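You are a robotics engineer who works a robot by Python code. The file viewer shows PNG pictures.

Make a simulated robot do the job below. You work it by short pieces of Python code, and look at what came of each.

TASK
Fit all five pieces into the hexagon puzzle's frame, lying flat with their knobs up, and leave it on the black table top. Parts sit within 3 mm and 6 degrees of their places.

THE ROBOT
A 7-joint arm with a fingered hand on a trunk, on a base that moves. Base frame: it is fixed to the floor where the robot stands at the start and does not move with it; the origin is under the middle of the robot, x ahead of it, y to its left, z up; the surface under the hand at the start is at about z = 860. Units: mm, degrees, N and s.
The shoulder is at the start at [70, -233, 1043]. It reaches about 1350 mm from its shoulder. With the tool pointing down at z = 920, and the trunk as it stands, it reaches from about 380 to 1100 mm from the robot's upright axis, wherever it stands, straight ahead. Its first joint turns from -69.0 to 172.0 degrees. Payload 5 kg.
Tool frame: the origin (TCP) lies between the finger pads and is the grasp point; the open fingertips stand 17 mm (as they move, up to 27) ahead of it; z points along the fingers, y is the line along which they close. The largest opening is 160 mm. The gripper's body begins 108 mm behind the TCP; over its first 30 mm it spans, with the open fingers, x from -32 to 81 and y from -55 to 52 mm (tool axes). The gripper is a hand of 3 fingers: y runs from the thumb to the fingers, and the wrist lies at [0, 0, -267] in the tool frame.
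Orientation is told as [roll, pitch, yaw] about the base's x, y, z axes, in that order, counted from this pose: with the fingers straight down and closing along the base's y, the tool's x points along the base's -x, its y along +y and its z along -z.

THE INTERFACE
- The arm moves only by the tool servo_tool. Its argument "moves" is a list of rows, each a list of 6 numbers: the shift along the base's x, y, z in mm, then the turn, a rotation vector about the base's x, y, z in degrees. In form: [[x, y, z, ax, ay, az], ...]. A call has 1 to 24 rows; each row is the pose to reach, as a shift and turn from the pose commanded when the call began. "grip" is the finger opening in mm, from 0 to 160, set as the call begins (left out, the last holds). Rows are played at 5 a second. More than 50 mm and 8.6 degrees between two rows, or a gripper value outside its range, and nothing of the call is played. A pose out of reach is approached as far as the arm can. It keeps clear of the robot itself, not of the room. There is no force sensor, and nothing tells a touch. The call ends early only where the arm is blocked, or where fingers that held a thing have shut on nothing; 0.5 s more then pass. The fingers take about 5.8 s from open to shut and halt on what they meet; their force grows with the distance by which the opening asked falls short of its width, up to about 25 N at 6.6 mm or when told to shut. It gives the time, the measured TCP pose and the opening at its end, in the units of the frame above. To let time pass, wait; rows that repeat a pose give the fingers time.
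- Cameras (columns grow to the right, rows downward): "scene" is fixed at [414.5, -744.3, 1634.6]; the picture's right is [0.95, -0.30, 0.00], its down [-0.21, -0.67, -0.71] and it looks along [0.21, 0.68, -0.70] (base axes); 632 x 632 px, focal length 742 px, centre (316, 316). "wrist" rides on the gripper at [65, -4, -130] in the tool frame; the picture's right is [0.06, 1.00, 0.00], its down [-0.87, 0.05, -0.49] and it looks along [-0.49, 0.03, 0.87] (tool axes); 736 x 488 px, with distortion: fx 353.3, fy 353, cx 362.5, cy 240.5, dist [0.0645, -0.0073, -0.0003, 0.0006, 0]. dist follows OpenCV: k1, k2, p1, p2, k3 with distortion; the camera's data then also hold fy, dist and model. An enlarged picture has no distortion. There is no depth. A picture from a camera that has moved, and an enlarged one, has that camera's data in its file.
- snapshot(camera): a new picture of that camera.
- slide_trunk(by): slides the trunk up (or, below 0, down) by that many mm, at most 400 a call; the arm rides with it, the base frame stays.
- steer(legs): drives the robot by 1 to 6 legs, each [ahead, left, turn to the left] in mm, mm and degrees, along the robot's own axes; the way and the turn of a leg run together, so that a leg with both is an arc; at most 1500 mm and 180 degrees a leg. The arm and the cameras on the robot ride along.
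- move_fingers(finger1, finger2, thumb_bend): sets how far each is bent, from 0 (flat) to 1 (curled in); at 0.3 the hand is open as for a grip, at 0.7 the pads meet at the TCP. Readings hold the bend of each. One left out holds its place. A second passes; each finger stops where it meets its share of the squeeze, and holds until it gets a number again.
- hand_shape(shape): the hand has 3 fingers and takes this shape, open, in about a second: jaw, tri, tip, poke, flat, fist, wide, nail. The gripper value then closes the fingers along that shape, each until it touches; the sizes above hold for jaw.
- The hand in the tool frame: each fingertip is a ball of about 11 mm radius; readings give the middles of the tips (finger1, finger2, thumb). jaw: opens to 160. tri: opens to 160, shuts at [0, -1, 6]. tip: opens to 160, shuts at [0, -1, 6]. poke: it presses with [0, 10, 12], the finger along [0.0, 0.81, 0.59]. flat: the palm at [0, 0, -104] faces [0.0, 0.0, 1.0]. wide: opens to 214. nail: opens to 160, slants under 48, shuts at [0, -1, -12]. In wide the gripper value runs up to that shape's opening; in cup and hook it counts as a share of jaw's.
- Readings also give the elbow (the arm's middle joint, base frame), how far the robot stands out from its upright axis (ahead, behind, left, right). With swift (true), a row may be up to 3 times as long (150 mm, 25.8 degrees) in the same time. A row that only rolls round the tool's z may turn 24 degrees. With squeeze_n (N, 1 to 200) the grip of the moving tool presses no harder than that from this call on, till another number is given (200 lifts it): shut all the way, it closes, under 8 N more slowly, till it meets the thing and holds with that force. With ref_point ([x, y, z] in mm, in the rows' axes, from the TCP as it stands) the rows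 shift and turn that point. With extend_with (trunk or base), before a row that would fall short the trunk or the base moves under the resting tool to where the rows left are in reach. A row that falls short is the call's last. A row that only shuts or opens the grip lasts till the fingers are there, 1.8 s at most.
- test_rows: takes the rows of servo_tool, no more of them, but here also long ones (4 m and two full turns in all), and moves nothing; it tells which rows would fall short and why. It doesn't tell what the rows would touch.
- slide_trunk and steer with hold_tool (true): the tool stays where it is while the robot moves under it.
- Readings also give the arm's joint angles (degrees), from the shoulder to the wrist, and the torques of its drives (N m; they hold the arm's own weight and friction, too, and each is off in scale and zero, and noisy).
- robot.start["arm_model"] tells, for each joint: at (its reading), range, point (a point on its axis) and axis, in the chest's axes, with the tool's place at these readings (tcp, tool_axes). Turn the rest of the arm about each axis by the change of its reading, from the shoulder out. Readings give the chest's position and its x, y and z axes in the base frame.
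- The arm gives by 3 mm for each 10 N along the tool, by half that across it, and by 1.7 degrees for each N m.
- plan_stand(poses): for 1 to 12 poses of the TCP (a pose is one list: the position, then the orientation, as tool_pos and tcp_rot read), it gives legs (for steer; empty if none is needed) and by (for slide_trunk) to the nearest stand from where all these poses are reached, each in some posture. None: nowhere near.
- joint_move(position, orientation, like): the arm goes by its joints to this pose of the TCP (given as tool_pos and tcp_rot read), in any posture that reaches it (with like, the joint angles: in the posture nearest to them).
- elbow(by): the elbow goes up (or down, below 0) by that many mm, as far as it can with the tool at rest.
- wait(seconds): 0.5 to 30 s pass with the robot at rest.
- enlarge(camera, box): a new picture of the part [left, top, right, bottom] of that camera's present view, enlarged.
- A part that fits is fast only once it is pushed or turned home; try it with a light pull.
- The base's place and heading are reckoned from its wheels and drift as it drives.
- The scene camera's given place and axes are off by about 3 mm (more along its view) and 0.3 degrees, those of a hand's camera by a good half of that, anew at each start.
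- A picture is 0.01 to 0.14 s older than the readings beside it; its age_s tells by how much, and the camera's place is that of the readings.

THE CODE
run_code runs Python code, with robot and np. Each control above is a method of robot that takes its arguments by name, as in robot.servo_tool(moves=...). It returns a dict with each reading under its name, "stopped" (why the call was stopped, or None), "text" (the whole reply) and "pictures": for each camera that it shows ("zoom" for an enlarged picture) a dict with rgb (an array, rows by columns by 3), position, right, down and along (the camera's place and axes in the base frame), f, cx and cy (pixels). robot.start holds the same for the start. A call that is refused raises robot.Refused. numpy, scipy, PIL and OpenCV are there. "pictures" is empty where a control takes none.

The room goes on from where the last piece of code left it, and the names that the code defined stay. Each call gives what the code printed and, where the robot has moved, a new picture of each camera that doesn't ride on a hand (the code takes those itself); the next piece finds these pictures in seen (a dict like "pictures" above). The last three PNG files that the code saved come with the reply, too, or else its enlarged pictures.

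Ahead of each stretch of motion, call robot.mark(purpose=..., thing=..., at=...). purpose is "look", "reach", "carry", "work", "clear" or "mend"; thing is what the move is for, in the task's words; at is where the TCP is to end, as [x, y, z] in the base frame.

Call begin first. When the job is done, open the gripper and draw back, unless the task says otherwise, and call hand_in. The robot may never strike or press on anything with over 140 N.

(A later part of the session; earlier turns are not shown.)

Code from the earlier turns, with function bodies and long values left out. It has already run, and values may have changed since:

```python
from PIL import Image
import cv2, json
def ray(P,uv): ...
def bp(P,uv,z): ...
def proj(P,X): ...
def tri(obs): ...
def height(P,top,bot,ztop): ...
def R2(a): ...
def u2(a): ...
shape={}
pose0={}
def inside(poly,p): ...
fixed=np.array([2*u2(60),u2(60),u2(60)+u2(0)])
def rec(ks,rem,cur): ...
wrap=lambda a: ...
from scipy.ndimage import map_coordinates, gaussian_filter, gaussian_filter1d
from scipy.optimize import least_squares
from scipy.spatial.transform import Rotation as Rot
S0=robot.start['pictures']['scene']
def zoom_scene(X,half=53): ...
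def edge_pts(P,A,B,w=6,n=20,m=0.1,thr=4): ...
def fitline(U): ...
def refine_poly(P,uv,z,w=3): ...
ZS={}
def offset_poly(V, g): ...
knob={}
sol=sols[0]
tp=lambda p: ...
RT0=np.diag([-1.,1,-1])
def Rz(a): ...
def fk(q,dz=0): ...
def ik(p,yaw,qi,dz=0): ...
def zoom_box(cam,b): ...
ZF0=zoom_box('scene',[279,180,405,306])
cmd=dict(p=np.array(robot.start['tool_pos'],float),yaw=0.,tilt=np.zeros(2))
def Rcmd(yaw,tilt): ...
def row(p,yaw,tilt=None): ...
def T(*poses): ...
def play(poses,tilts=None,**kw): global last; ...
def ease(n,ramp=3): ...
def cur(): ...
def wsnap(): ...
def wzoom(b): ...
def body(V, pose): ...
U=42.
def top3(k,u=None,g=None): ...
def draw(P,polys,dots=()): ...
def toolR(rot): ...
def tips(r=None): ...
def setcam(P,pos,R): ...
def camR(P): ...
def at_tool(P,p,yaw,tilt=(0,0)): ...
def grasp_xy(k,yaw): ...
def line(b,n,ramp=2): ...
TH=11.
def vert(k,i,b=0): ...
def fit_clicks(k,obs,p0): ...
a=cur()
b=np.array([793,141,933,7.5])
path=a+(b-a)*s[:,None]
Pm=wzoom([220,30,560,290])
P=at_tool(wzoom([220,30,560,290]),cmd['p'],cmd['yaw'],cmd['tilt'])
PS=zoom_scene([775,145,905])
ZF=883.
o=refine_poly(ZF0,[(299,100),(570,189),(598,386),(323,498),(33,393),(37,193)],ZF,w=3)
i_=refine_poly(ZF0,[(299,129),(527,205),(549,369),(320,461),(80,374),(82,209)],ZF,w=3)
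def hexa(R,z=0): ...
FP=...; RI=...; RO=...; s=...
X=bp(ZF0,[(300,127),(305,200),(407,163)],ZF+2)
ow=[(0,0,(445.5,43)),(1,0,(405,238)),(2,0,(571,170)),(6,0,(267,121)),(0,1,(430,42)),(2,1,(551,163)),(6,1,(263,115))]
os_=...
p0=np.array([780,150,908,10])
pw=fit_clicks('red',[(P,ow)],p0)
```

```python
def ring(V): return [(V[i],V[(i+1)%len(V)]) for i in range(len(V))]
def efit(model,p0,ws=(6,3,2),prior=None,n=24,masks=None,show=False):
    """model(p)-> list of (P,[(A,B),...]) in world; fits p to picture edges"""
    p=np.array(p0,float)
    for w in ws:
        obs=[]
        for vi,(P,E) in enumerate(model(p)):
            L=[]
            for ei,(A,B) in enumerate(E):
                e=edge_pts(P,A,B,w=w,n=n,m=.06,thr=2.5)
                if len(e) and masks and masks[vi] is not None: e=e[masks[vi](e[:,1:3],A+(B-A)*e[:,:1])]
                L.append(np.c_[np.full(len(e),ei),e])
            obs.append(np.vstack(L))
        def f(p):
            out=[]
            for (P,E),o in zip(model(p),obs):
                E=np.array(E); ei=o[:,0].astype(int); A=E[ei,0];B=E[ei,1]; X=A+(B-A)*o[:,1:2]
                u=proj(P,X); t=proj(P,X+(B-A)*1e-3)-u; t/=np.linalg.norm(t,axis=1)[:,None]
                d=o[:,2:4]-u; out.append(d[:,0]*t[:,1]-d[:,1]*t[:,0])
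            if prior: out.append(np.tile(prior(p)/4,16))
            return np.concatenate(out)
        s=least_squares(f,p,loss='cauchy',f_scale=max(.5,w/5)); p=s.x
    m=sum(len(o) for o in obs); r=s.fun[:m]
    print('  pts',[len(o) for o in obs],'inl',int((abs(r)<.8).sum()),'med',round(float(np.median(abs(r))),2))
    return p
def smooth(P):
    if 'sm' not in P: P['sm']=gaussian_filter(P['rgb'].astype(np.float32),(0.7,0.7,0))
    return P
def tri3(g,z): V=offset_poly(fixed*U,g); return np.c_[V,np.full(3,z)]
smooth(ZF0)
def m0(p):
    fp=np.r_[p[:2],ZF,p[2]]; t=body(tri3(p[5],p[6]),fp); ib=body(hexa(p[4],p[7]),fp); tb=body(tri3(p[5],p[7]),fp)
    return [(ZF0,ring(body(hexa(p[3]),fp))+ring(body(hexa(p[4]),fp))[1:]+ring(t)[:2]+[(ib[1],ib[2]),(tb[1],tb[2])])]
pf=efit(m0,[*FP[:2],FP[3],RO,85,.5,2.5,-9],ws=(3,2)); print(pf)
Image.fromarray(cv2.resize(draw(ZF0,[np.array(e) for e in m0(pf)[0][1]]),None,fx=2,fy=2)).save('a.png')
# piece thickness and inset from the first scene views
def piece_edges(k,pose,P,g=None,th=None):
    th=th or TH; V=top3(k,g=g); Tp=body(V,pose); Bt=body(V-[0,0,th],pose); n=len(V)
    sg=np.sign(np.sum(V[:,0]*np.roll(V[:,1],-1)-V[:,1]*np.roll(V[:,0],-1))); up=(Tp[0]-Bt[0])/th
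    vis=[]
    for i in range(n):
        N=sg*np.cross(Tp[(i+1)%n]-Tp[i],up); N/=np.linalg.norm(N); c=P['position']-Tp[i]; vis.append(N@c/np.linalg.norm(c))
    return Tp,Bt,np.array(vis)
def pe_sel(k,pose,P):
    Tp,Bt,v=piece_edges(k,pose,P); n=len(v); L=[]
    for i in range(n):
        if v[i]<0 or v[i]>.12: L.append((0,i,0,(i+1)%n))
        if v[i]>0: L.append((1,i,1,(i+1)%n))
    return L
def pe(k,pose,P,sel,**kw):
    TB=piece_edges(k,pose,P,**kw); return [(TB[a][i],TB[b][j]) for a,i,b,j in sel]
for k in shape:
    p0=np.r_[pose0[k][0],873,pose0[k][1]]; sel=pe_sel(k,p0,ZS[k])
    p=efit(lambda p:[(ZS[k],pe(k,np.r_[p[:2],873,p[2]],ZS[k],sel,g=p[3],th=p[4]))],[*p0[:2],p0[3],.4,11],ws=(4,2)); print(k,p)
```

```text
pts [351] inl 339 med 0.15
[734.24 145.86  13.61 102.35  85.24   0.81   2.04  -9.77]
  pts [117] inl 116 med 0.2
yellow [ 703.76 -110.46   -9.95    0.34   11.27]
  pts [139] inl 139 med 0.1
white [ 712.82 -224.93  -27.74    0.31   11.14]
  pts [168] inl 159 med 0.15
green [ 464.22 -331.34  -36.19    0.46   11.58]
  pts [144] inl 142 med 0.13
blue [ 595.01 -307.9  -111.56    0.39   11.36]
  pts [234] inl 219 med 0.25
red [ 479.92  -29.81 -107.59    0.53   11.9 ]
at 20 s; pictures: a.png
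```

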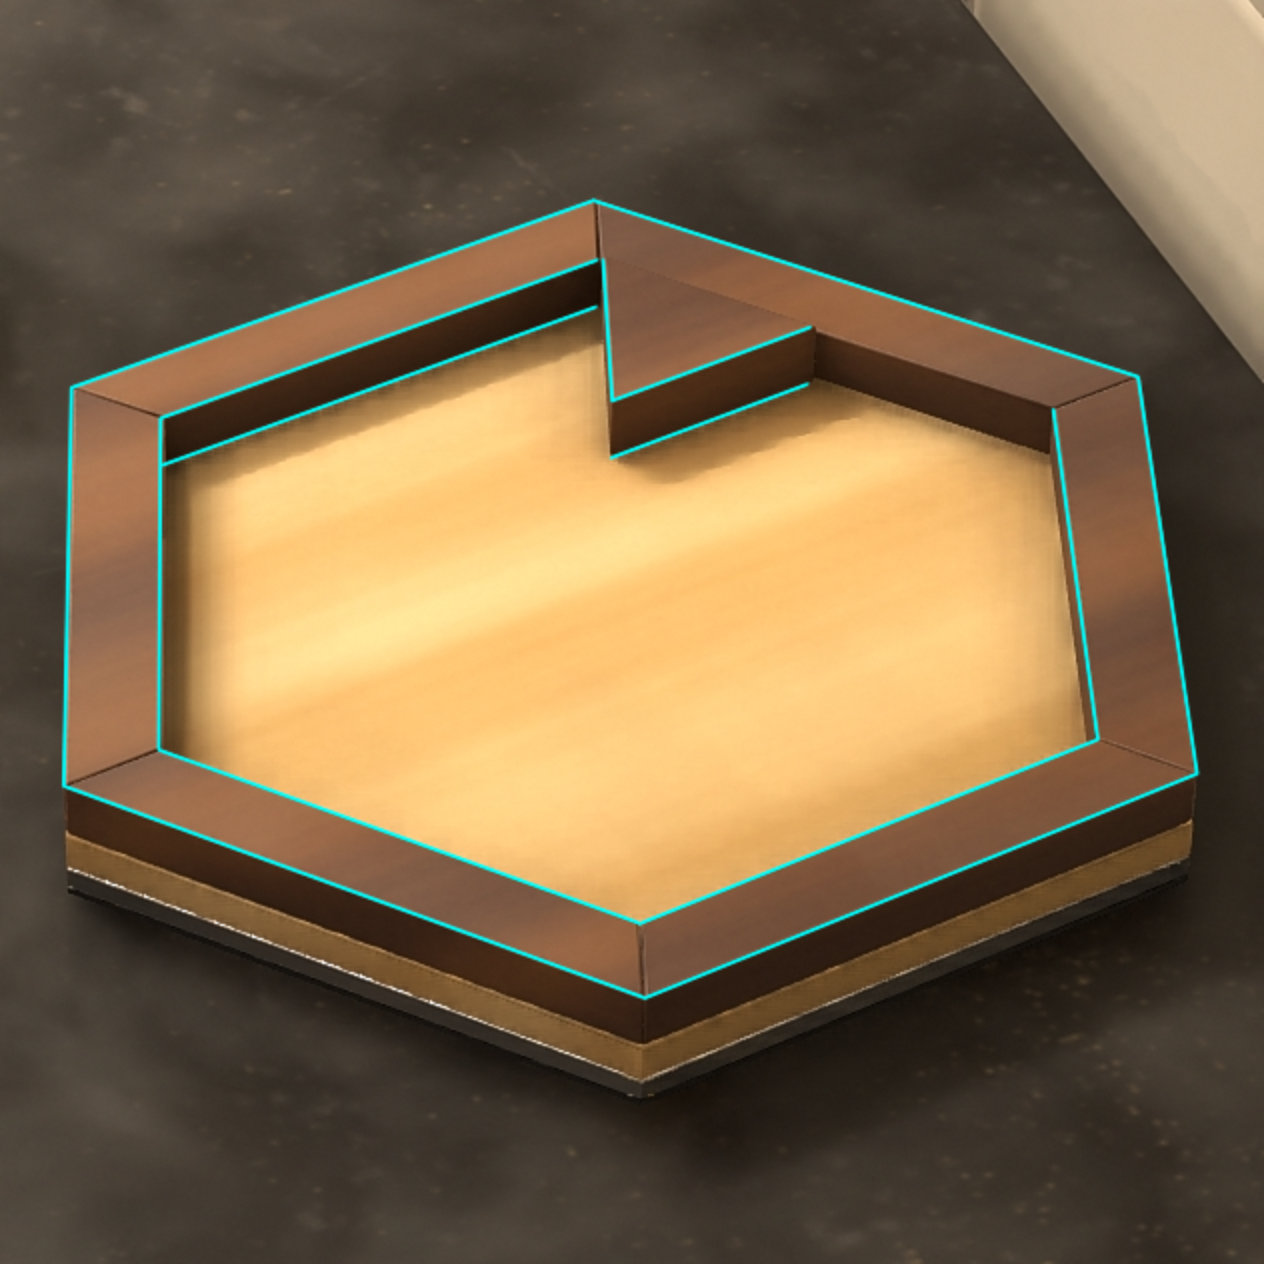

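```python
FP=np.r_[pf[:2],ZF,pf[2]]; RO,RI=pf[3],pf[4]; TH=11.5; GP=.4; FD=9.8; ZIN=ZF-FD+11.75
def frame_edges(fp,P):
    o=body(hexa(RO),fp); i=body(hexa(RI),fp); ib=body(hexa(RI,-FD),fp); t=body(tri3(.7,2),fp); tb=body(tri3(.7,-FD),fp); E=[]
    c=P['position']
    for j in range(6):
        N=np.r_[u2(fp[3]+30+60*j),0]; j2=(j+1)%6
        v=N@(c-o[j])/np.linalg.norm(c-o[j])
        if v<0 or v>.15: E.append((o[j],o[j2]))
        v=-N@(c-i[j])/np.linalg.norm(c-i[j])
        e2=(i[j]+i[j2])/2 if j==0 else i[j2]; e3=(ib[j]+ib[j2])/2 if j==0 else ib[j2]
        if v<0 or v>.12: E.append((i[j],e2))
        if v>0 and not placed: E.append((ib[j],e3))
    for j,a in((0,150),(1,-90)):
        v=np.r_[u2(fp[3]+a),0]@(c-t[j])/np.linalg.norm(c-t[j])
        if v<0 or v>.12: E.append((t[j],t[j+1]))
        if v>0 and not placed: E.append((tb[j],tb[j+1]))
    return E
placed={}
def cam_adj(P,d):
    R=Rot.from_rotvec(d[3:6],degrees=True).as_matrix(); return setcam(P,cmd['p']+d[:3]+R@(P['position']-cmd['p']),R@camR(P))
def seg_dist(c,X,A,B):
    # distance of rays c->X from segment AB (sampled)
    d=X-c; L=np.linalg.norm(d,axis=1); d=d/L[:,None]; S=A+(B-A)*np.linspace(0,1,12)[:,None]-c
    t=np.clip(d@S.T,0,L[:,None]); return np.sqrt(np.maximum(0,(S*S).sum(1)[None]-2*t*(d@S.T)+t*t)).min(1)
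def hand_mask(P,off):
    R=Rcmd(cmd['yaw'],cmd['tilt']).as_matrix()@RT0; segs=[]
    for t in np.array(last['fingertips']):
        s=1 if abs(t[0])>5 else -1
        ch=np.array([t,t+[0,17*s,-12],[t[0],t[1]*.5+50*s,-42],[t[0],42*s,-104]])@R.T+cmd['p']+off
        segs+=[(ch[i],ch[i+1],r) for i,r in enumerate((14,17,19))]
    return lambda uv,X:np.all([seg_dist(P['position'],X,A,B)>r for A,B,r in segs],0)
def slot(k,j=0):
    a,t=sol[k][j]; return np.r_[FP[:2]+U*R2(FP[3])@t,ZIN,FP[3]+a]
def measure(k,pp,d0,ws=(8,4,2),box=(190,0,590,265)):
    P=smooth(at_tool(wzoom(box),cmd['p'],cmd['yaw'],cmd['tilt'])); PS=smooth(zoom_scene(pp[:3]))
    Q=cam_adj(P,d0); FE=frame_edges(FP,Q)
    for j,q in placed.items(): FE+=pe(j,q,Q,[s for s in pe_sel(j,q,Q) if s[0]==0])
    sw=pe_sel(k,pp,Q); ss=pe_sel(k,pp,PS)
    def model(p):
        Q=cam_adj(P,p[6:]); return [(Q,FE),(Q,pe(k,p[:6],Q,sw)),(PS,pe(k,p[:6],PS,ss))]
    mw=hand_mask(Q,d0[:3]); Tp,Bt,_=piece_edges(k,pp,Q); pt=[proj(Q,Tp).astype(np.float32),proj(Q,Bt).astype(np.float32)]
    mf=lambda uv,X:mw(uv,X)&np.array([all(cv2.pointPolygonTest(c,(float(u[0]),float(u[1])),True)<-5 for c in pt) for u in uv])
    p=efit(model,np.r_[pp,d0],ws=ws,prior=lambda p:p[9:11]*3,masks=[mf,mw,hand_mask(PS,d0[:3])])
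    M=model(p)
    Image.fromarray(draw(M[0][0],[np.array(e) for e in M[0][1]+M[1][1]])).save('a.png')
    Image.fromarray(draw(PS,[np.array(e) for e in M[2][1]+frame_edges(FP,PS)])).save('b.png')
    print('piece',p[:6],'tool offset',p[6:]); return p[:6],p[6:]
fc=[(hexa(RO)[5],(28,262)),(hexa(RI)[5],(76,229)),(hexa(RO)[1],(665,222)),(hexa(RI)[1],(617,199))]
s=least_squares(lambda d:np.r_[np.concatenate([proj(cam_adj(P,d),body([v],FP))[0]-u for v,u in fc]),d[3:5]*5],np.zeros(6)); print(s.x,s.fun)
pp,res=fit_clicks('red',[(cam_adj(P,s.x),ow),(PS,os_)],np.array([780,150,908,10])); print(pp,res)
pp,dd=measure('red',pp,s.x,ws=(4,2)); print(slot('red'))
```

```text
[ 2.32  6.37  2.02 -0.03 -0.01  0.17] [ 0.14  0.68 -0.07 -0.45 -1.    2.22  0.91 -2.39 -0.13 -0.06]
[776.96 163.78 908.81   1.98  -2.92  -2.85] [ 0.32  0.08 -1.29  0.68 -0.13 -0.13 -0.29 -0.91  1.11  0.89 -0.98 -0.94  0.95 -0.13 -0.63 -0.75  0.97  0.87 -0.35 -1.87 -0.82  0.22  0.43  1.14
 -0.24 -0.97  1.12  0.92 -0.16  0.18 -0.14 -0.29]
  pts [164, 126, 187] inl 467 med 0.17
piece [776.74 163.46 909.06   1.82  -3.08  -3.23] tool offset [2.41 6.04 1.09 0.27 0.03 0.17]
[779.71 154.38 884.95  13.61]
at 20 s; pictures: a.png, b.png
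```

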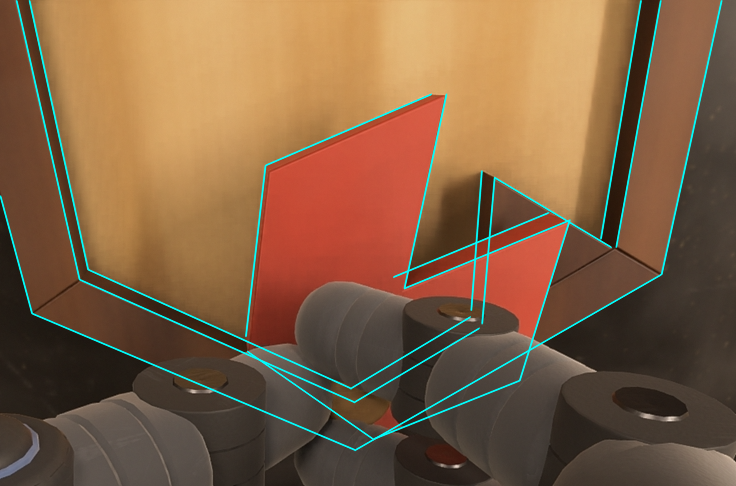

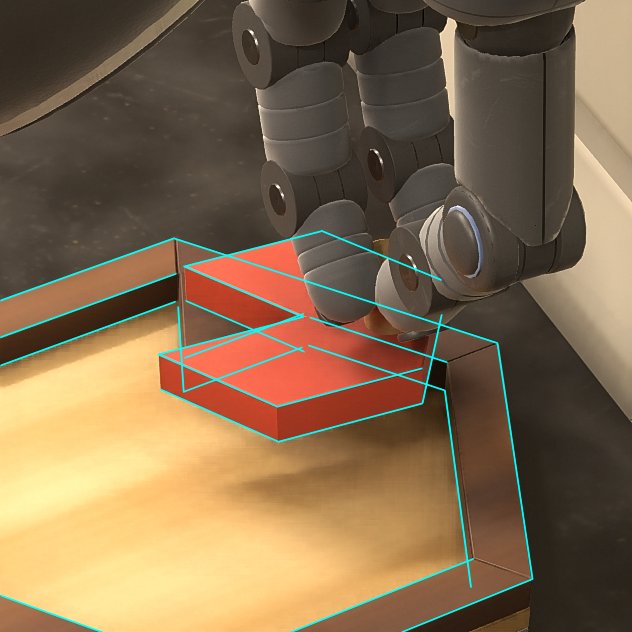

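```python
def split(R):
    z=R.apply([0,0,1]); ax=np.cross([0,0,1],z); s=np.linalg.norm(ax); t=np.degrees(ax*np.arcsin(s)/max(s,1e-12))[:2]
    y=(Rot.from_rotvec([*t,0],degrees=True).inv()*R).as_rotvec(degrees=True)[2]; return y,t
def tool_for(pp,dd,tg):
    tg=np.r_[tg,0,0][:6]; D=Rcmd(tg[3],tg[4:])*Rcmd(pp[3],pp[4:]).inv()
    p=tg[:3]+D.apply(cmd['p']+dd[:3]-pp[:3])-dd[:3]; y,t=split(D*Rcmd(cmd['yaw'],cmd['tilt']))
    return np.r_[p,cmd['yaw']+wrap(y-cmd['yaw'])],t
def goto(b,t,n,**kw):
    s=ease(n,2); return play(line(b,n),tilts=[cmd['tilt']+(t-cmd['tilt'])*x for x in s],**kw)
tg=np.r_[slot('red'),0,-2.5]; tg[:2]+=3.5*u2(FP[3]-150); tg[2]=901
b,t=tool_for(pp,dd,tg); print(b,t)
goto(b,t,4)
pp,dd=measure('red',tg,dd,ws=(12,6,3,2)); print(tg)
```

```text
[796.97 132.68 923.92  19.33] [5.92 2.29]
cmd [796.97 132.68 923.92] 19.33 | {'stopped': None, 'time': 20.9, 'tool_pos': [795.9, 135.1, 924.3], 'tcp_rot': [6.5, 0.2, 19.2], 'finger_gap': 0.0, 'fingertips': [[15.4, 6.6, 6.2], [-14.4, 6.8, 4.8], [-0.3, -8.1, 3.2]], 'joint angles': [124.4, 5.8, -115.2, 83.6, -66.2, 39.7, 60.5], 'joint torques': [49.66, 11.27, 11.99, -16.16, 0.79, 0.76, -0.41]}
  pts [139, 127, 186] inl 438 med 0.19
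piece [775.52 152.46 901.43  13.83  -0.04  -1.63] tool offset [ 0.93  6.56  1.5   0.3  -0.01  0.17]
[777.18 151.97 901.    13.61   0.    -2.5 ]
at 21 s; pictures: scene, a.png, b.png
```

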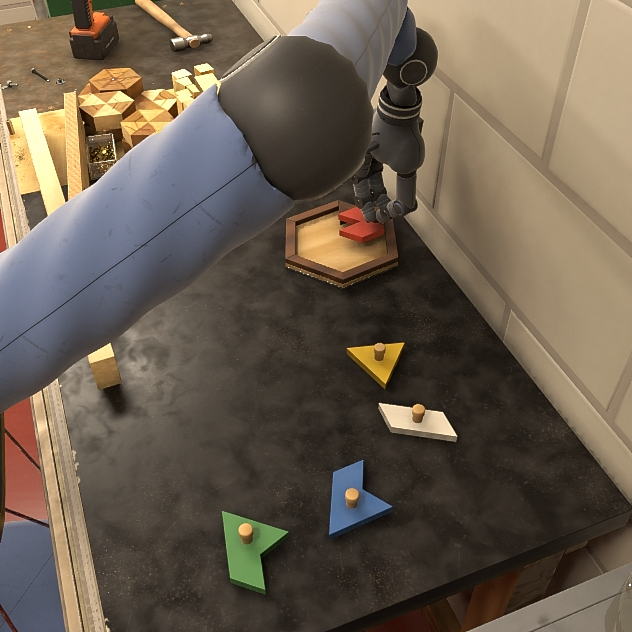

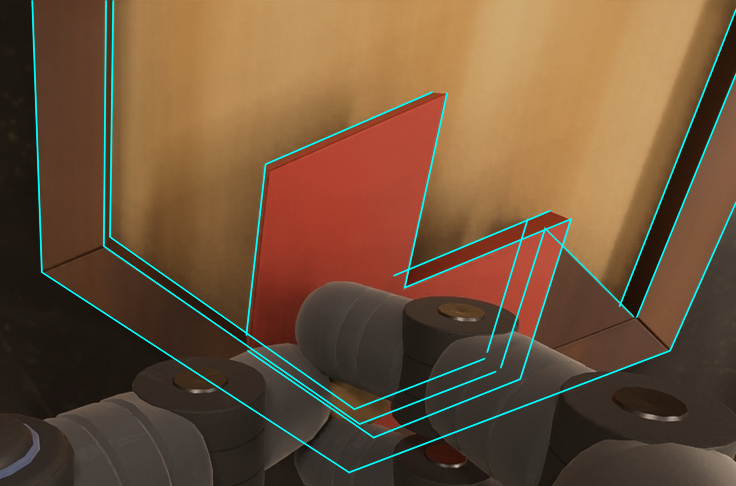

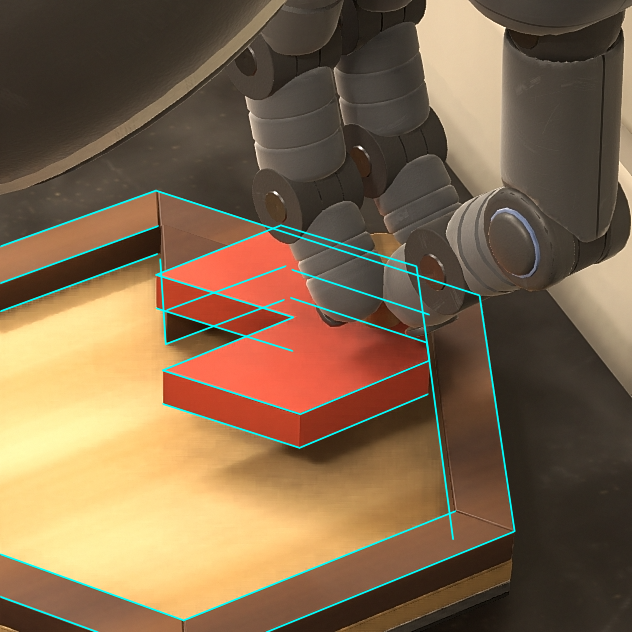

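```python
tg=np.r_[slot('red'),0,pp[5]]; tg[:2]+=3.2*u2(FP[3]-150); tg[2]=886.5
b,t=tool_for(pp,dd,tg); print(b,t)
goto(b,t,5)
pp,dd=measure('red',tg,dd,ws=(10,6,3,2)); print(tg)
```

```text
[798.79 132.29 908.98  19.11] [5.98 2.27]
cmd [798.79 132.29 908.98] 19.11 | {'stopped': None, 'time': 22.4, 'tool_pos': [799.4, 132.8, 911.0], 'tcp_rot': [6.5, 0.3, 19.1], 'finger_gap': 0.0, 'fingertips': [[15.4, 6.6, 6.2], [-14.4, 6.8, 4.8], [-0.3, -8.1, 3.2]], 'joint angles': [123.4, 6.0, -115.4, 83.7, -65.8, 38.6, 60.7], 'joint torques': [51.31, 10.8, 11.17, -14.73, 0.86, 0.49, -0.48]}
  pts [125, 112, 184] inl 401 med 0.18
piece [778.41 151.   886.5   13.78  -0.01  -1.56] tool offset [2.08 5.56 1.33 0.22 0.1  0.32]
[777.4  152.17 886.5   13.61   0.    -1.63]
at 22 s; pictures: scene, a.png, b.png
```

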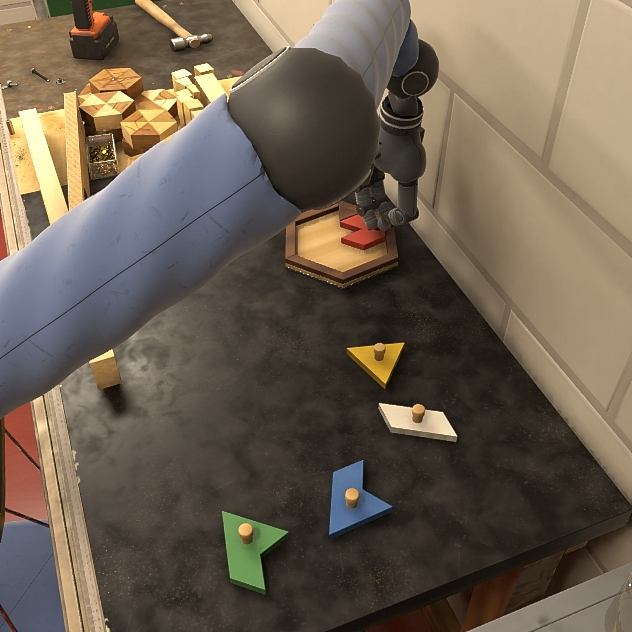

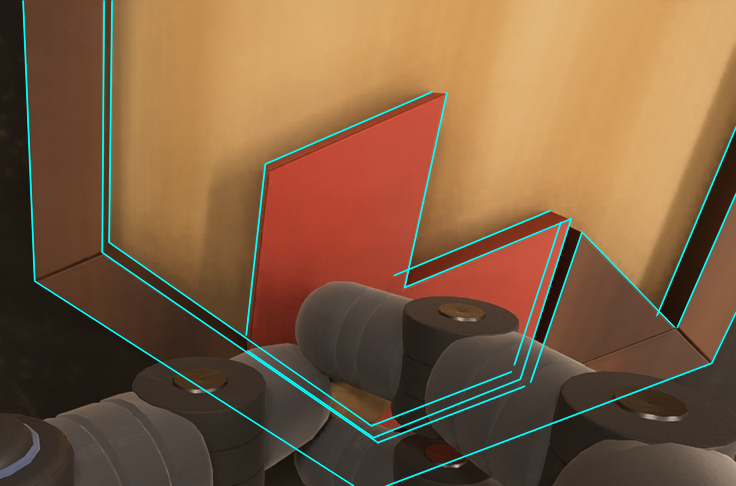

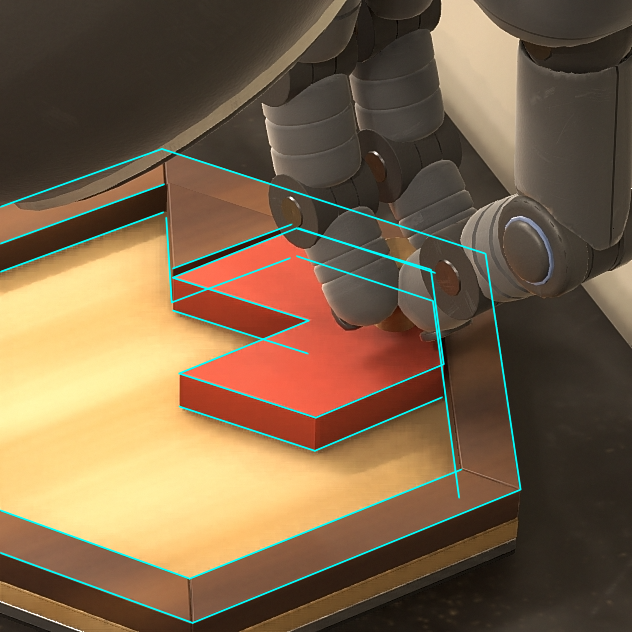

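```python
tg=np.r_[slot('red'),0,pp[5]]; tg[:2]+=.4*u2(FP[3]); tg[2]=884.2
b,t=tool_for(pp,dd,tg); print(b,t)
goto(b,t,3)
pp,dd=measure('red',np.r_[slot('red'),0,0],dd,ws=(10,6,3,2)); print(tg)
```

```text
[800.45 135.7  906.67  18.95] [6.   2.25]
cmd [800.45 135.7  906.67] 18.95 | {'stopped': None, 'time': 23.2, 'tool_pos': [800.0, 136.2, 907.7], 'tcp_rot': [6.5, 0.3, 19.1], 'finger_gap': 0.0, 'fingertips': [[14.8, 5.2, 6.2], [-14.4, 6.8, 4.8], [-0.3, -8.1, 3.2]], 'joint angles': [123.2, 5.6, -115.4, 83.3, -65.8, 38.6, 60.7], 'joint torques': [49.49, 10.8, 11.89, -14.59, 0.77, 0.76, -0.52]}
  pts [114, 151, 187] inl 380 med 0.2
piece [779.36 154.59 884.85  15.27   0.22  -0.1 ] tool offset [ 1.63  5.81  2.16  0.12 -0.09  0.36]
[780.1  154.47 884.2   13.61   0.    -1.56]
at 23 s; pictures: scene, a.png, b.png
```

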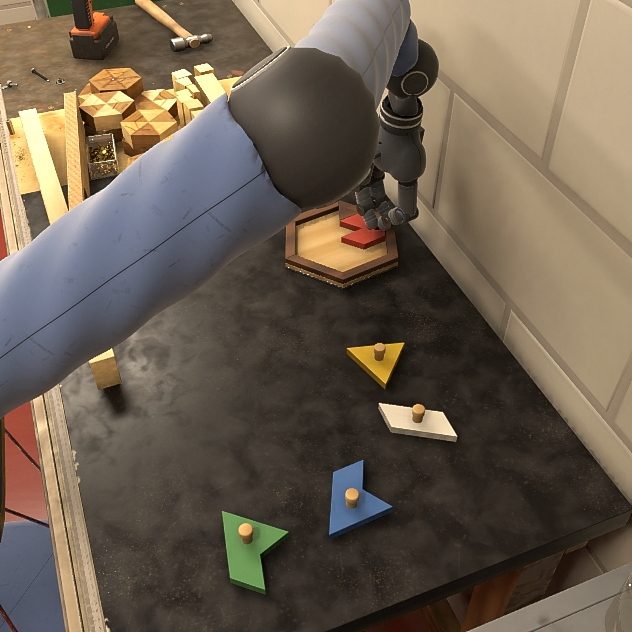

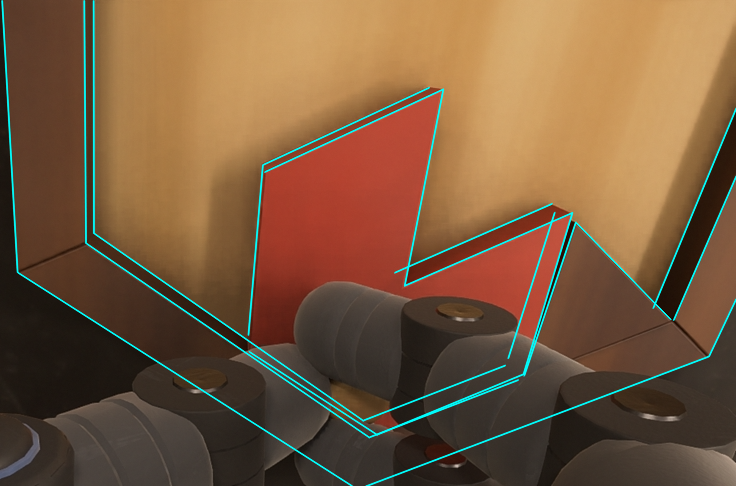

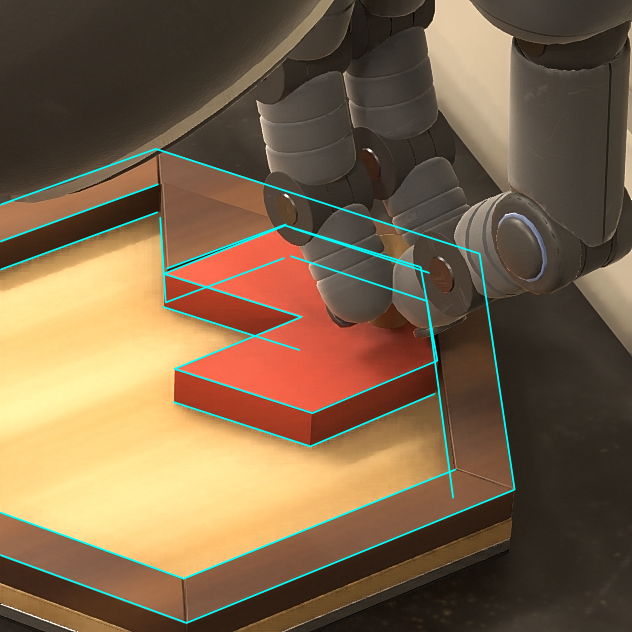

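```python
tg=np.r_[slot('red'),pp[4:]]; tg[:2]+=.5*u2(FP[3]); tg[2]=pp[2]+.3
b,t=tool_for(pp,dd,tg); print(b,t)
goto(b,t,2)
pp,dd=measure('red',np.r_[slot('red'),0,0],dd,ws=(10,6,3,2)); print(tg)
robot.mark(purpose='clear',thing='red piece',at=[float(b[0])-10,float(b[1])-10,945])
play([cur()],grip=28)
pp,dd=measure('red',pp,dd,ws=(14,8,4,2))
```

```text
[800.9  134.95 906.97  17.29] [6.07 2.08]
cmd [800.9  134.95 906.97] 17.29 | {'stopped': None, 'time': 23.8, 'tool_pos': [800.4, 135.7, 907.6], 'tcp_rot': [6.7, 0.3, 17.3], 'finger_gap': 0.0, 'fingertips': [[15.4, 4.8, 5.2], [-14.4, 6.8, 4.8], [-0.1, -8.2, 4.4]], 'joint angles': [122.9, 5.9, -114.9, 83.4, -66.0, 38.2, 62.4], 'joint torques': [49.93, 11.5, 11.65, -13.39, 0.73, 0.62, -0.44]}
  pts [111, 146, 186] inl 384 med 0.2
piece [779.72 154.8  884.96  14.66   0.24   0.05] tool offset [ 1.5   6.1   1.94  0.14 -0.05  0.14]
[780.2  154.5  885.15  13.61   0.22  -0.1 ]
cmd [800.9  134.95 906.97] 17.29 | {'stopped': None, 'time': 25.1, 'tool_pos': [801.1, 134.3, 909.9], 'tcp_rot': [6.8, 0.4, 17.2], 'finger_gap': 31.3, 'fingertips': [[14.1, 27.8, 6.6], [-15.0, 30.1, 6.5], [-0.3, -25.8, 5.7]], 'joint angles': [122.9, 5.9, -115.0, 83.4, -66.1, 38.2, 62.4], 'joint torques': [49.58, 8.81, 13.99, -12.78, 1.62, 1.07, -0.41]}
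  pts [34, 75, 77] inl 93 med 0.8
piece [782.81 151.98 891.22  10.76  -0.59  -8.51] tool offset [ 0.15 -0.11  3.6   0.15 -0.06 -6.19]
at 25 s; pictures: scene, a.png, b.png
```

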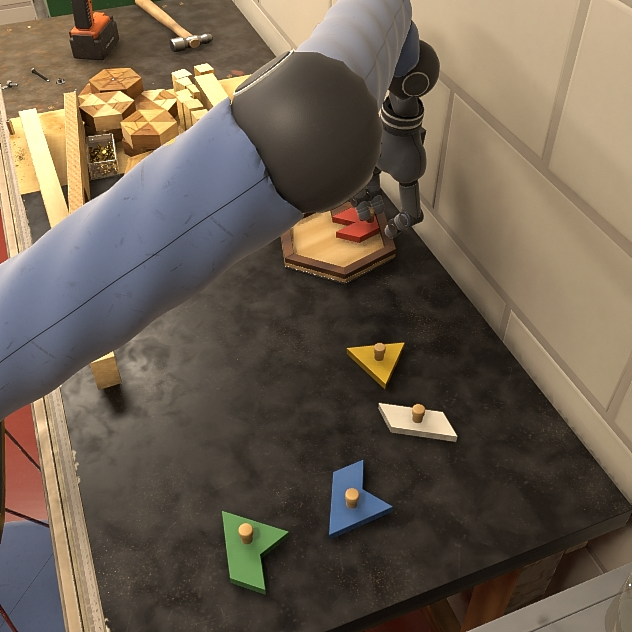

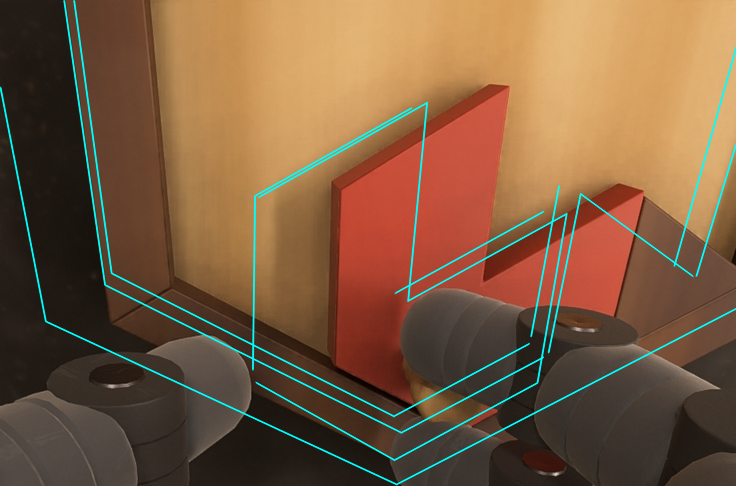

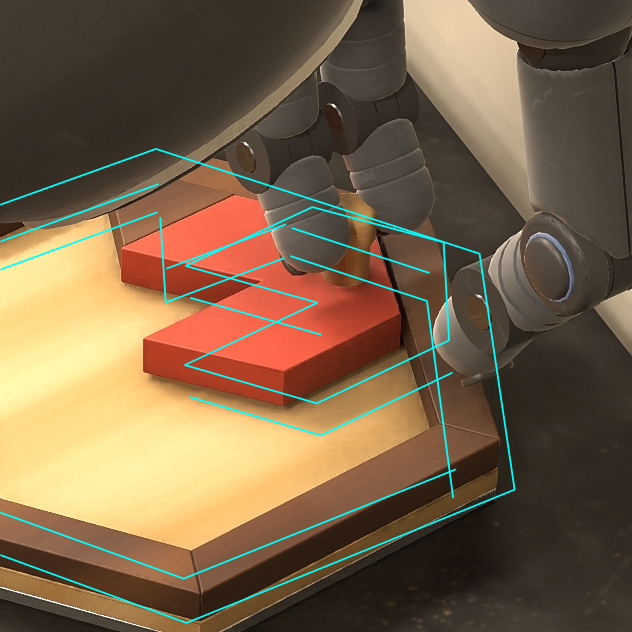

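```python
dd=np.array([1.5,6.1,1.94,.14,-.05,.14])
print(last['bend'])
robot.mark(purpose='mend',thing='red piece',at=[float(x) for x in cmd['p']])
last=robot.move_fingers(finger1=0.54); print({k:last[k] for k in('stopped','tool_pos','fingertips','bend','joint torques')})
Image.fromarray(wzoom((190,0,590,265))['rgb']).save('a.png'); Image.fromarray(zoom_scene([770,160,885])['rgb']).save('b.png')
```

```text
[0.62, 0.61, 0.63]
{'stopped': None, 'tool_pos': [800.9, 134.7, 909.8], 'fingertips': [[14.9, 27.9, 4.2], [-15.0, 30.1, 6.5], [-0.3, -25.8, 5.7]], 'bend': [0.62, 0.61, 0.63], 'joint torques': [49.99, 9.56, 13.16, -12.75, 1.37, 1.35, -0.57]}
at 26 s; pictures: scene, a.png, b.png
```

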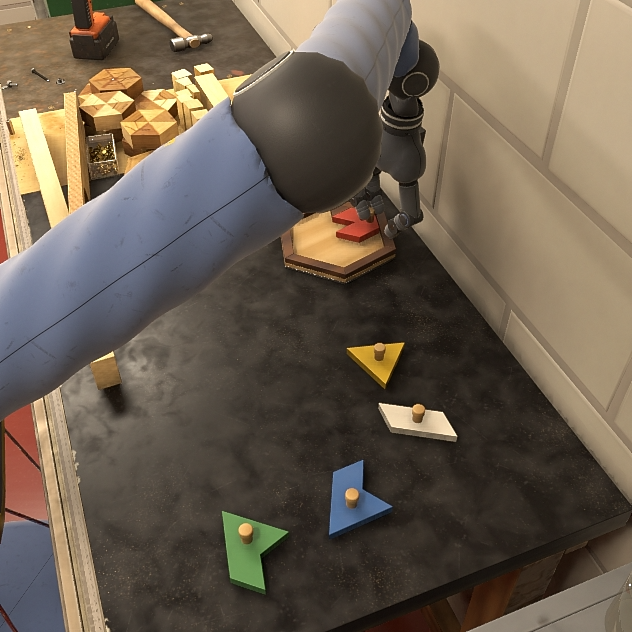

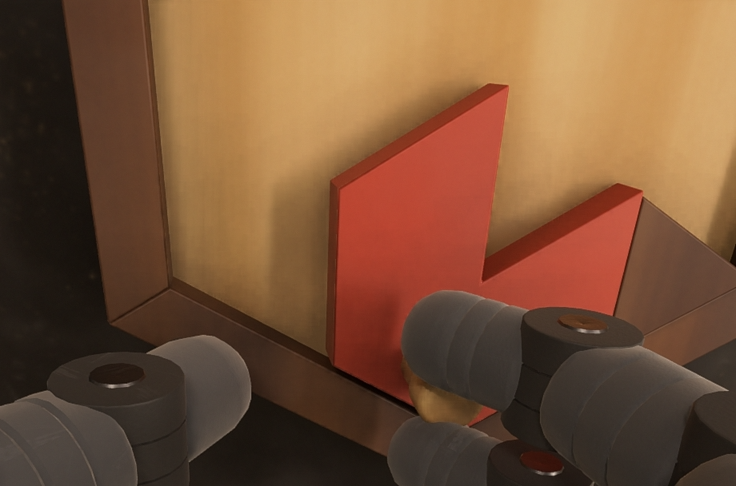

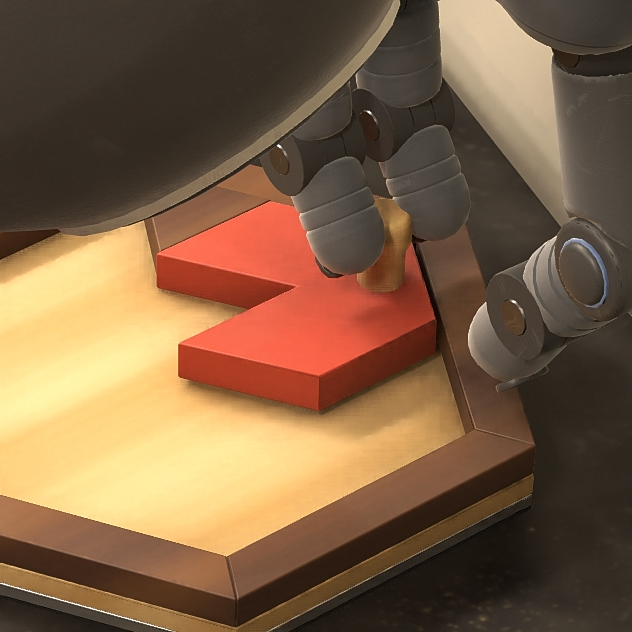

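```python
PS=smooth(zoom_scene([770,160,885])); P=smooth(at_tool(wzoom((190,0,590,265)),cmd['p'],cmd['yaw'],cmd['tilt']))
FP_first=FP.copy()
fc=[(hexa(RO)[5],(534,445)),(hexa(RI)[5],(473,429)),(hexa(RO)[4],(237,599)),(hexa(RI)[4],(228,556))]
s=least_squares(lambda p:np.concatenate([proj(PS,body([v],np.r_[p[:2],ZF,p[2]]))[0]-u for v,u in fc]),[*FP[:2],FP[3]]); print(s.x,s.fun)
FP=np.r_[s.x[:2],ZF,s.x[2]]
os_=[(0,0,(178,345)),(6,0,(318,377)),(5,0,(435,321)),(2,0,(157,254)),(1,0,(295,287))]
ow=[(0,0,(508,85)),(1,0,(482,281)),(2,0,(643,191)),(6,0,(339,190)),(0,1,(490,84)),(2,1,(620,184)),(6,1,(331,181))]
pp,res=fit_clicks('red',[(cam_adj(P,dd),ow),(PS,os_)],slot('red')); print(pp,res)
pp,dd=measure('red',pp,dd,ws=(8,4,2)); print(slot('red'))
Rt=Rcmd(cmd['yaw'],cmd['tilt']).as_matrix()@RT0
print('knob top in tool',(body([[*knob['red'],22]],pp)-cmd['p']-dd[:3])@Rt, 'tips',np.array(last['fingertips'])@Rt.T+cmd['p']+dd[:3],body([[*knob['red'],22]],pp))
```

```text
[729.91 158.11  20.32] [ 0.44 -0.7   0.48 -0.16  0.39  0.5  -1.29  0.24]
[773.38 172.52 885.79  19.9   -1.04  -0.35] [ 0.61  1.08 -1.21  2.32  0.77  0.13 -0.95 -0.26 -0.7   0.39 -1.94 -0.75 -0.65  0.48 -2.12 -1.22 -0.68  1.31 -0.83 -0.09 -2.91 -0.73 -0.03 -0.18]
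  pts [94, 197, 205] inl 399 med 0.35
piece [773.32 171.8  886.54  20.5   -1.64  -0.2 ] tool offset [1.87 5.67 1.19 0.79 0.24 0.68]
[774.08 171.88 884.95  20.32]
knob top in tool [[ 2.05 30.65  2.92]] tips [[780.16 163.11 907.14]
 [807.97 174.33 905.01]
 [810.47 116.83 899.61]] [[791.67 169.4  908.69]]
at 26 s; pictures: a.png, b.png
```

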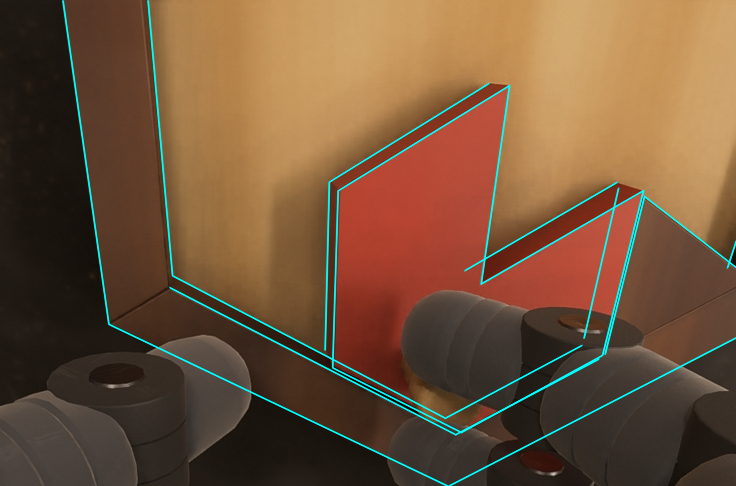

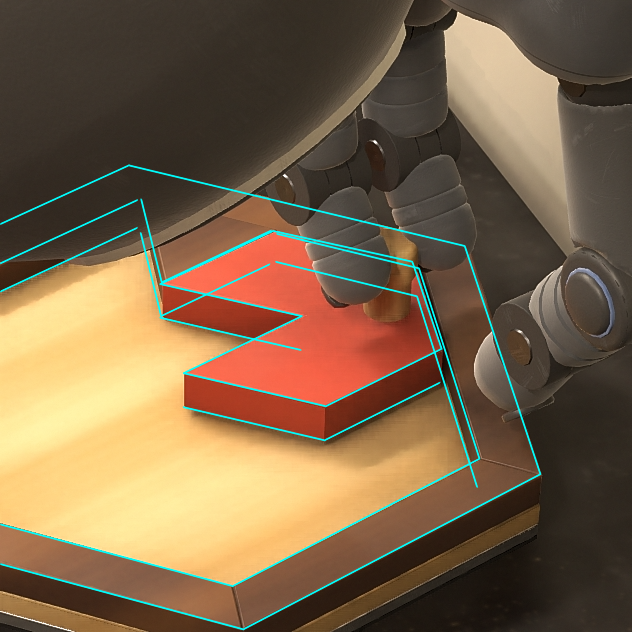

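```python
ref=np.array([0,29,5.5]); w=cmd['p']+Rt@ref
w2=w+np.r_[4*u2(cmd['yaw']+90),-7]
R2_=Rcmd(cmd['yaw'],(0,0)).as_matrix()@RT0
b=np.r_[w2-R2_@ref,cmd['yaw']]; print(b)
goto(b,np.zeros(2),5,squeeze_n=200)
A=wzoom((190,0,590,265))['rgb']
last=robot.move_fingers(finger1=0.54); print({k:last[k] for k in('stopped','tool_pos','fingertips','bend','joint torques')})
Image.fromarray(np.vstack([A,wzoom((190,0,590,265))['rgb']])).save('a.png'); Image.fromarray(zoom_scene([770,160,885])['rgb']).save('b.png')
```

```text
[799.57 139.18 903.24  17.29]
cmd [799.57 139.18 903.24] 17.29 | {'stopped': None, 'time': 27.6, 'tool_pos': [799.7, 140.4, 904.2], 'tcp_rot': [0.2, 0.1, 17.4], 'finger_gap': 55.3, 'fingertips': [[14.9, 42.6, 6.5], [-14.7, 28.0, 6.7], [-0.3, -25.8, 5.7]], 'joint angles': [124.8, 1.4, -117.8, 82.3, -68.2, 37.9, 62.2], 'joint torques': [50.2, 13.08, 10.63, -15.35, 0.46, 0.69, -0.57]}
{'stopped': None, 'tool_pos': [799.7, 140.6, 904.3], 'fingertips': [[14.9, 42.6, 6.5], [-14.7, 28.0, 6.7], [-0.3, -25.8, 5.7]], 'bend': [0.54, 0.61, 0.63], 'joint torques': [50.06, 14.04, 10.04, -15.08, 0.35, 0.57, -0.54]}
at 28 s; pictures: scene, a.png, b.png
```

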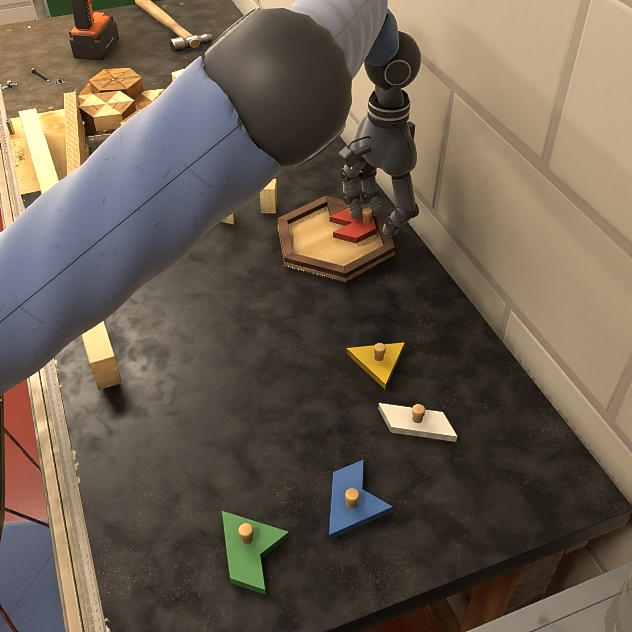

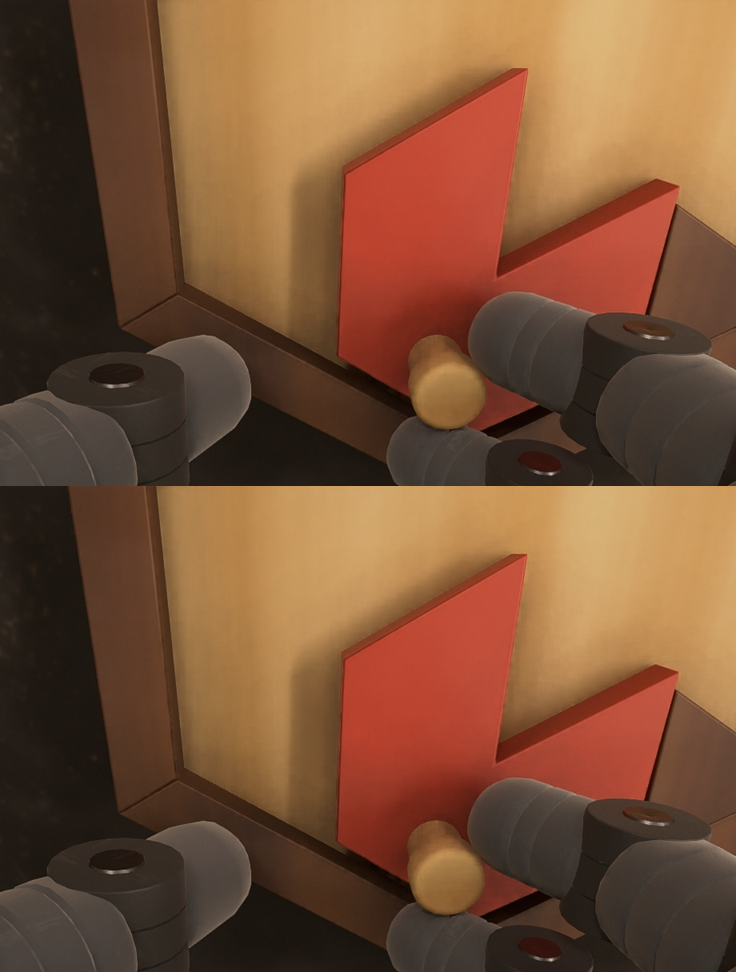

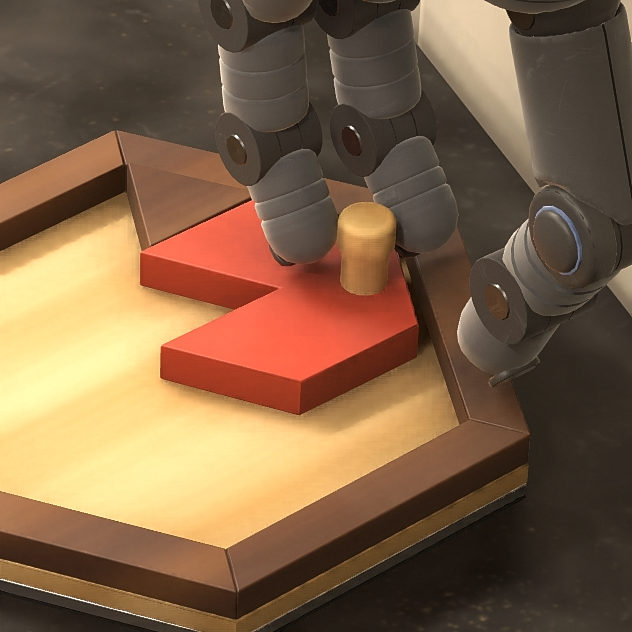

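```python
def rel(q,k=None):
    r=np.r_[R2(-FP[3])@(q[:2]-slot(k,SJ.get(k,0))[:2]),q[2]-ZIN,wrap(q[3]-slot(k,SJ.get(k,0))[3]),q[4:]]; return r
SJ={'white':1}
def fit_frame(ws=(14,8,4,2)):
    global FP
    u=proj(S0,FP[:3])[0]; PS=smooth(zoom_box('scene',[u[0]-63,u[1]-63,u[0]+63,u[1]+63]))
    E0=np.array(frame_edges(FP,PS)); L=Rz(-FP[3]).apply((E0-FP[:3]).reshape(-1,3))
    mod=lambda p:[(PS,list(body(L,np.r_[p[:2],ZF,p[2]]).reshape(-1,2,3)))]
    p=efit(mod,[*FP[:2],FP[3]],ws=ws,masks=[hand_mask(PS,dd[:3])]); FP=np.r_[p[:2],ZF,p[2]]; print('frame',FP)
    Image.fromarray(draw(PS,mod(p)[0][1])).save('c.png')
fit_frame()
p0=np.r_[slot('red'),0,0]; p0[:2]-=3*u2(FP[3])
pp,dd=measure('red',p0,np.array([1.8,5.8,1.3,.2,0,.2]),ws=(14,8,4,2)); print(rel(pp,'red'))
Rt=Rcmd(cmd['yaw'],cmd['tilt']).as_matrix()@RT0
print('knob top in tool',(body([[*knob['red'],22]],pp)-cmd['p']-dd[:3])@Rt)
```

```text
pts [316] inl 283 med 0.21
frame [729.6  161.09 883.    20.96]
  pts [97, 153, 197] inl 380 med 0.22
piece [769.55 174.14 884.94  19.61   0.14  -0.14] tool offset [ 1.64  6.13  2.09  0.03 -0.07  0.15]
[-4.23  0.33 -0.01 -1.35  0.14 -0.14]
knob top in tool [[ 5.17 28.27 -1.64]]
at 28 s; pictures: c.png, a.png, b.png
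```

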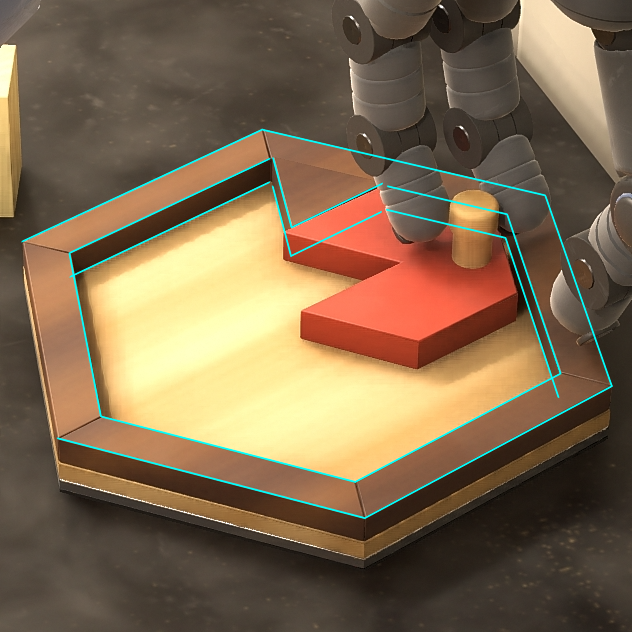

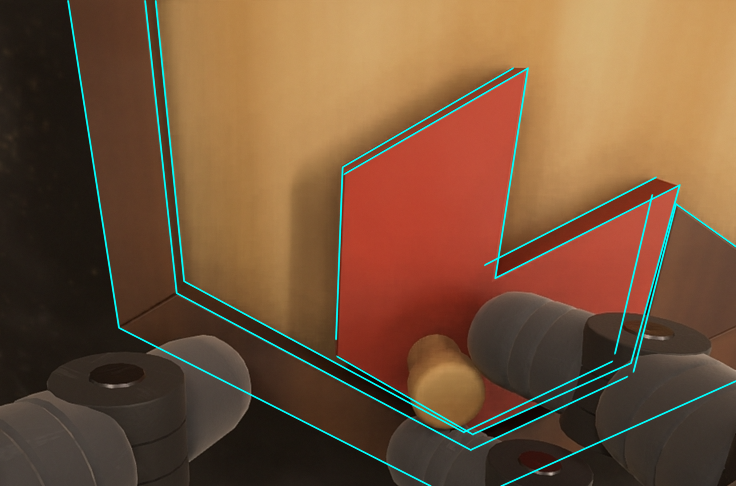

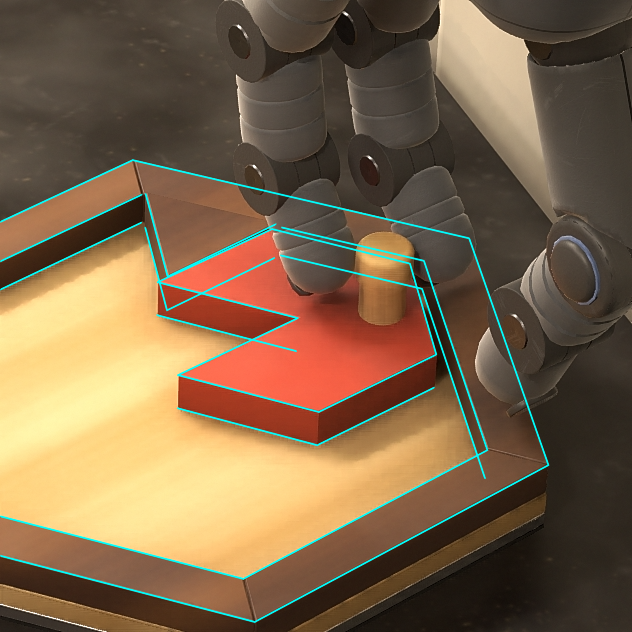

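```python
P=cam_adj(at_tool(wzoom((370,140,520,260)),cmd['p'],cmd['yaw'],cmd['tilt']),dd)
def circ(c,r,n=40): return np.array([c+np.r_[r*u2(a),0] for a in np.linspace(0,360,n,endpoint=False)])
def ball(P,c,r,n=40):
    d=c-P['position']; d/=np.linalg.norm(d); e=np.cross(d,[0,1,0.]); e/=np.linalg.norm(e); f=np.cross(d,e)
    return np.array([c+r*(np.cos(a)*e+np.sin(a)*f) for a in np.linspace(0,2*np.pi,n,endpoint=False)])
def tipsw(): return np.array(last['fingertips'])@(Rcmd(cmd['yaw'],cmd['tilt']).as_matrix()@RT0).T+cmd['p']+dd[:3]
kb_=body([[*knob['red'],0]],pp)[0]
Image.fromarray(draw(P,[circ(kb_,6.5),circ(kb_+[0,0,20],8)]+[ball(P,t,11) for t in tipsw()[:2]])).save('a.png')
```

```text
at 28 s; pictures: a.png
```

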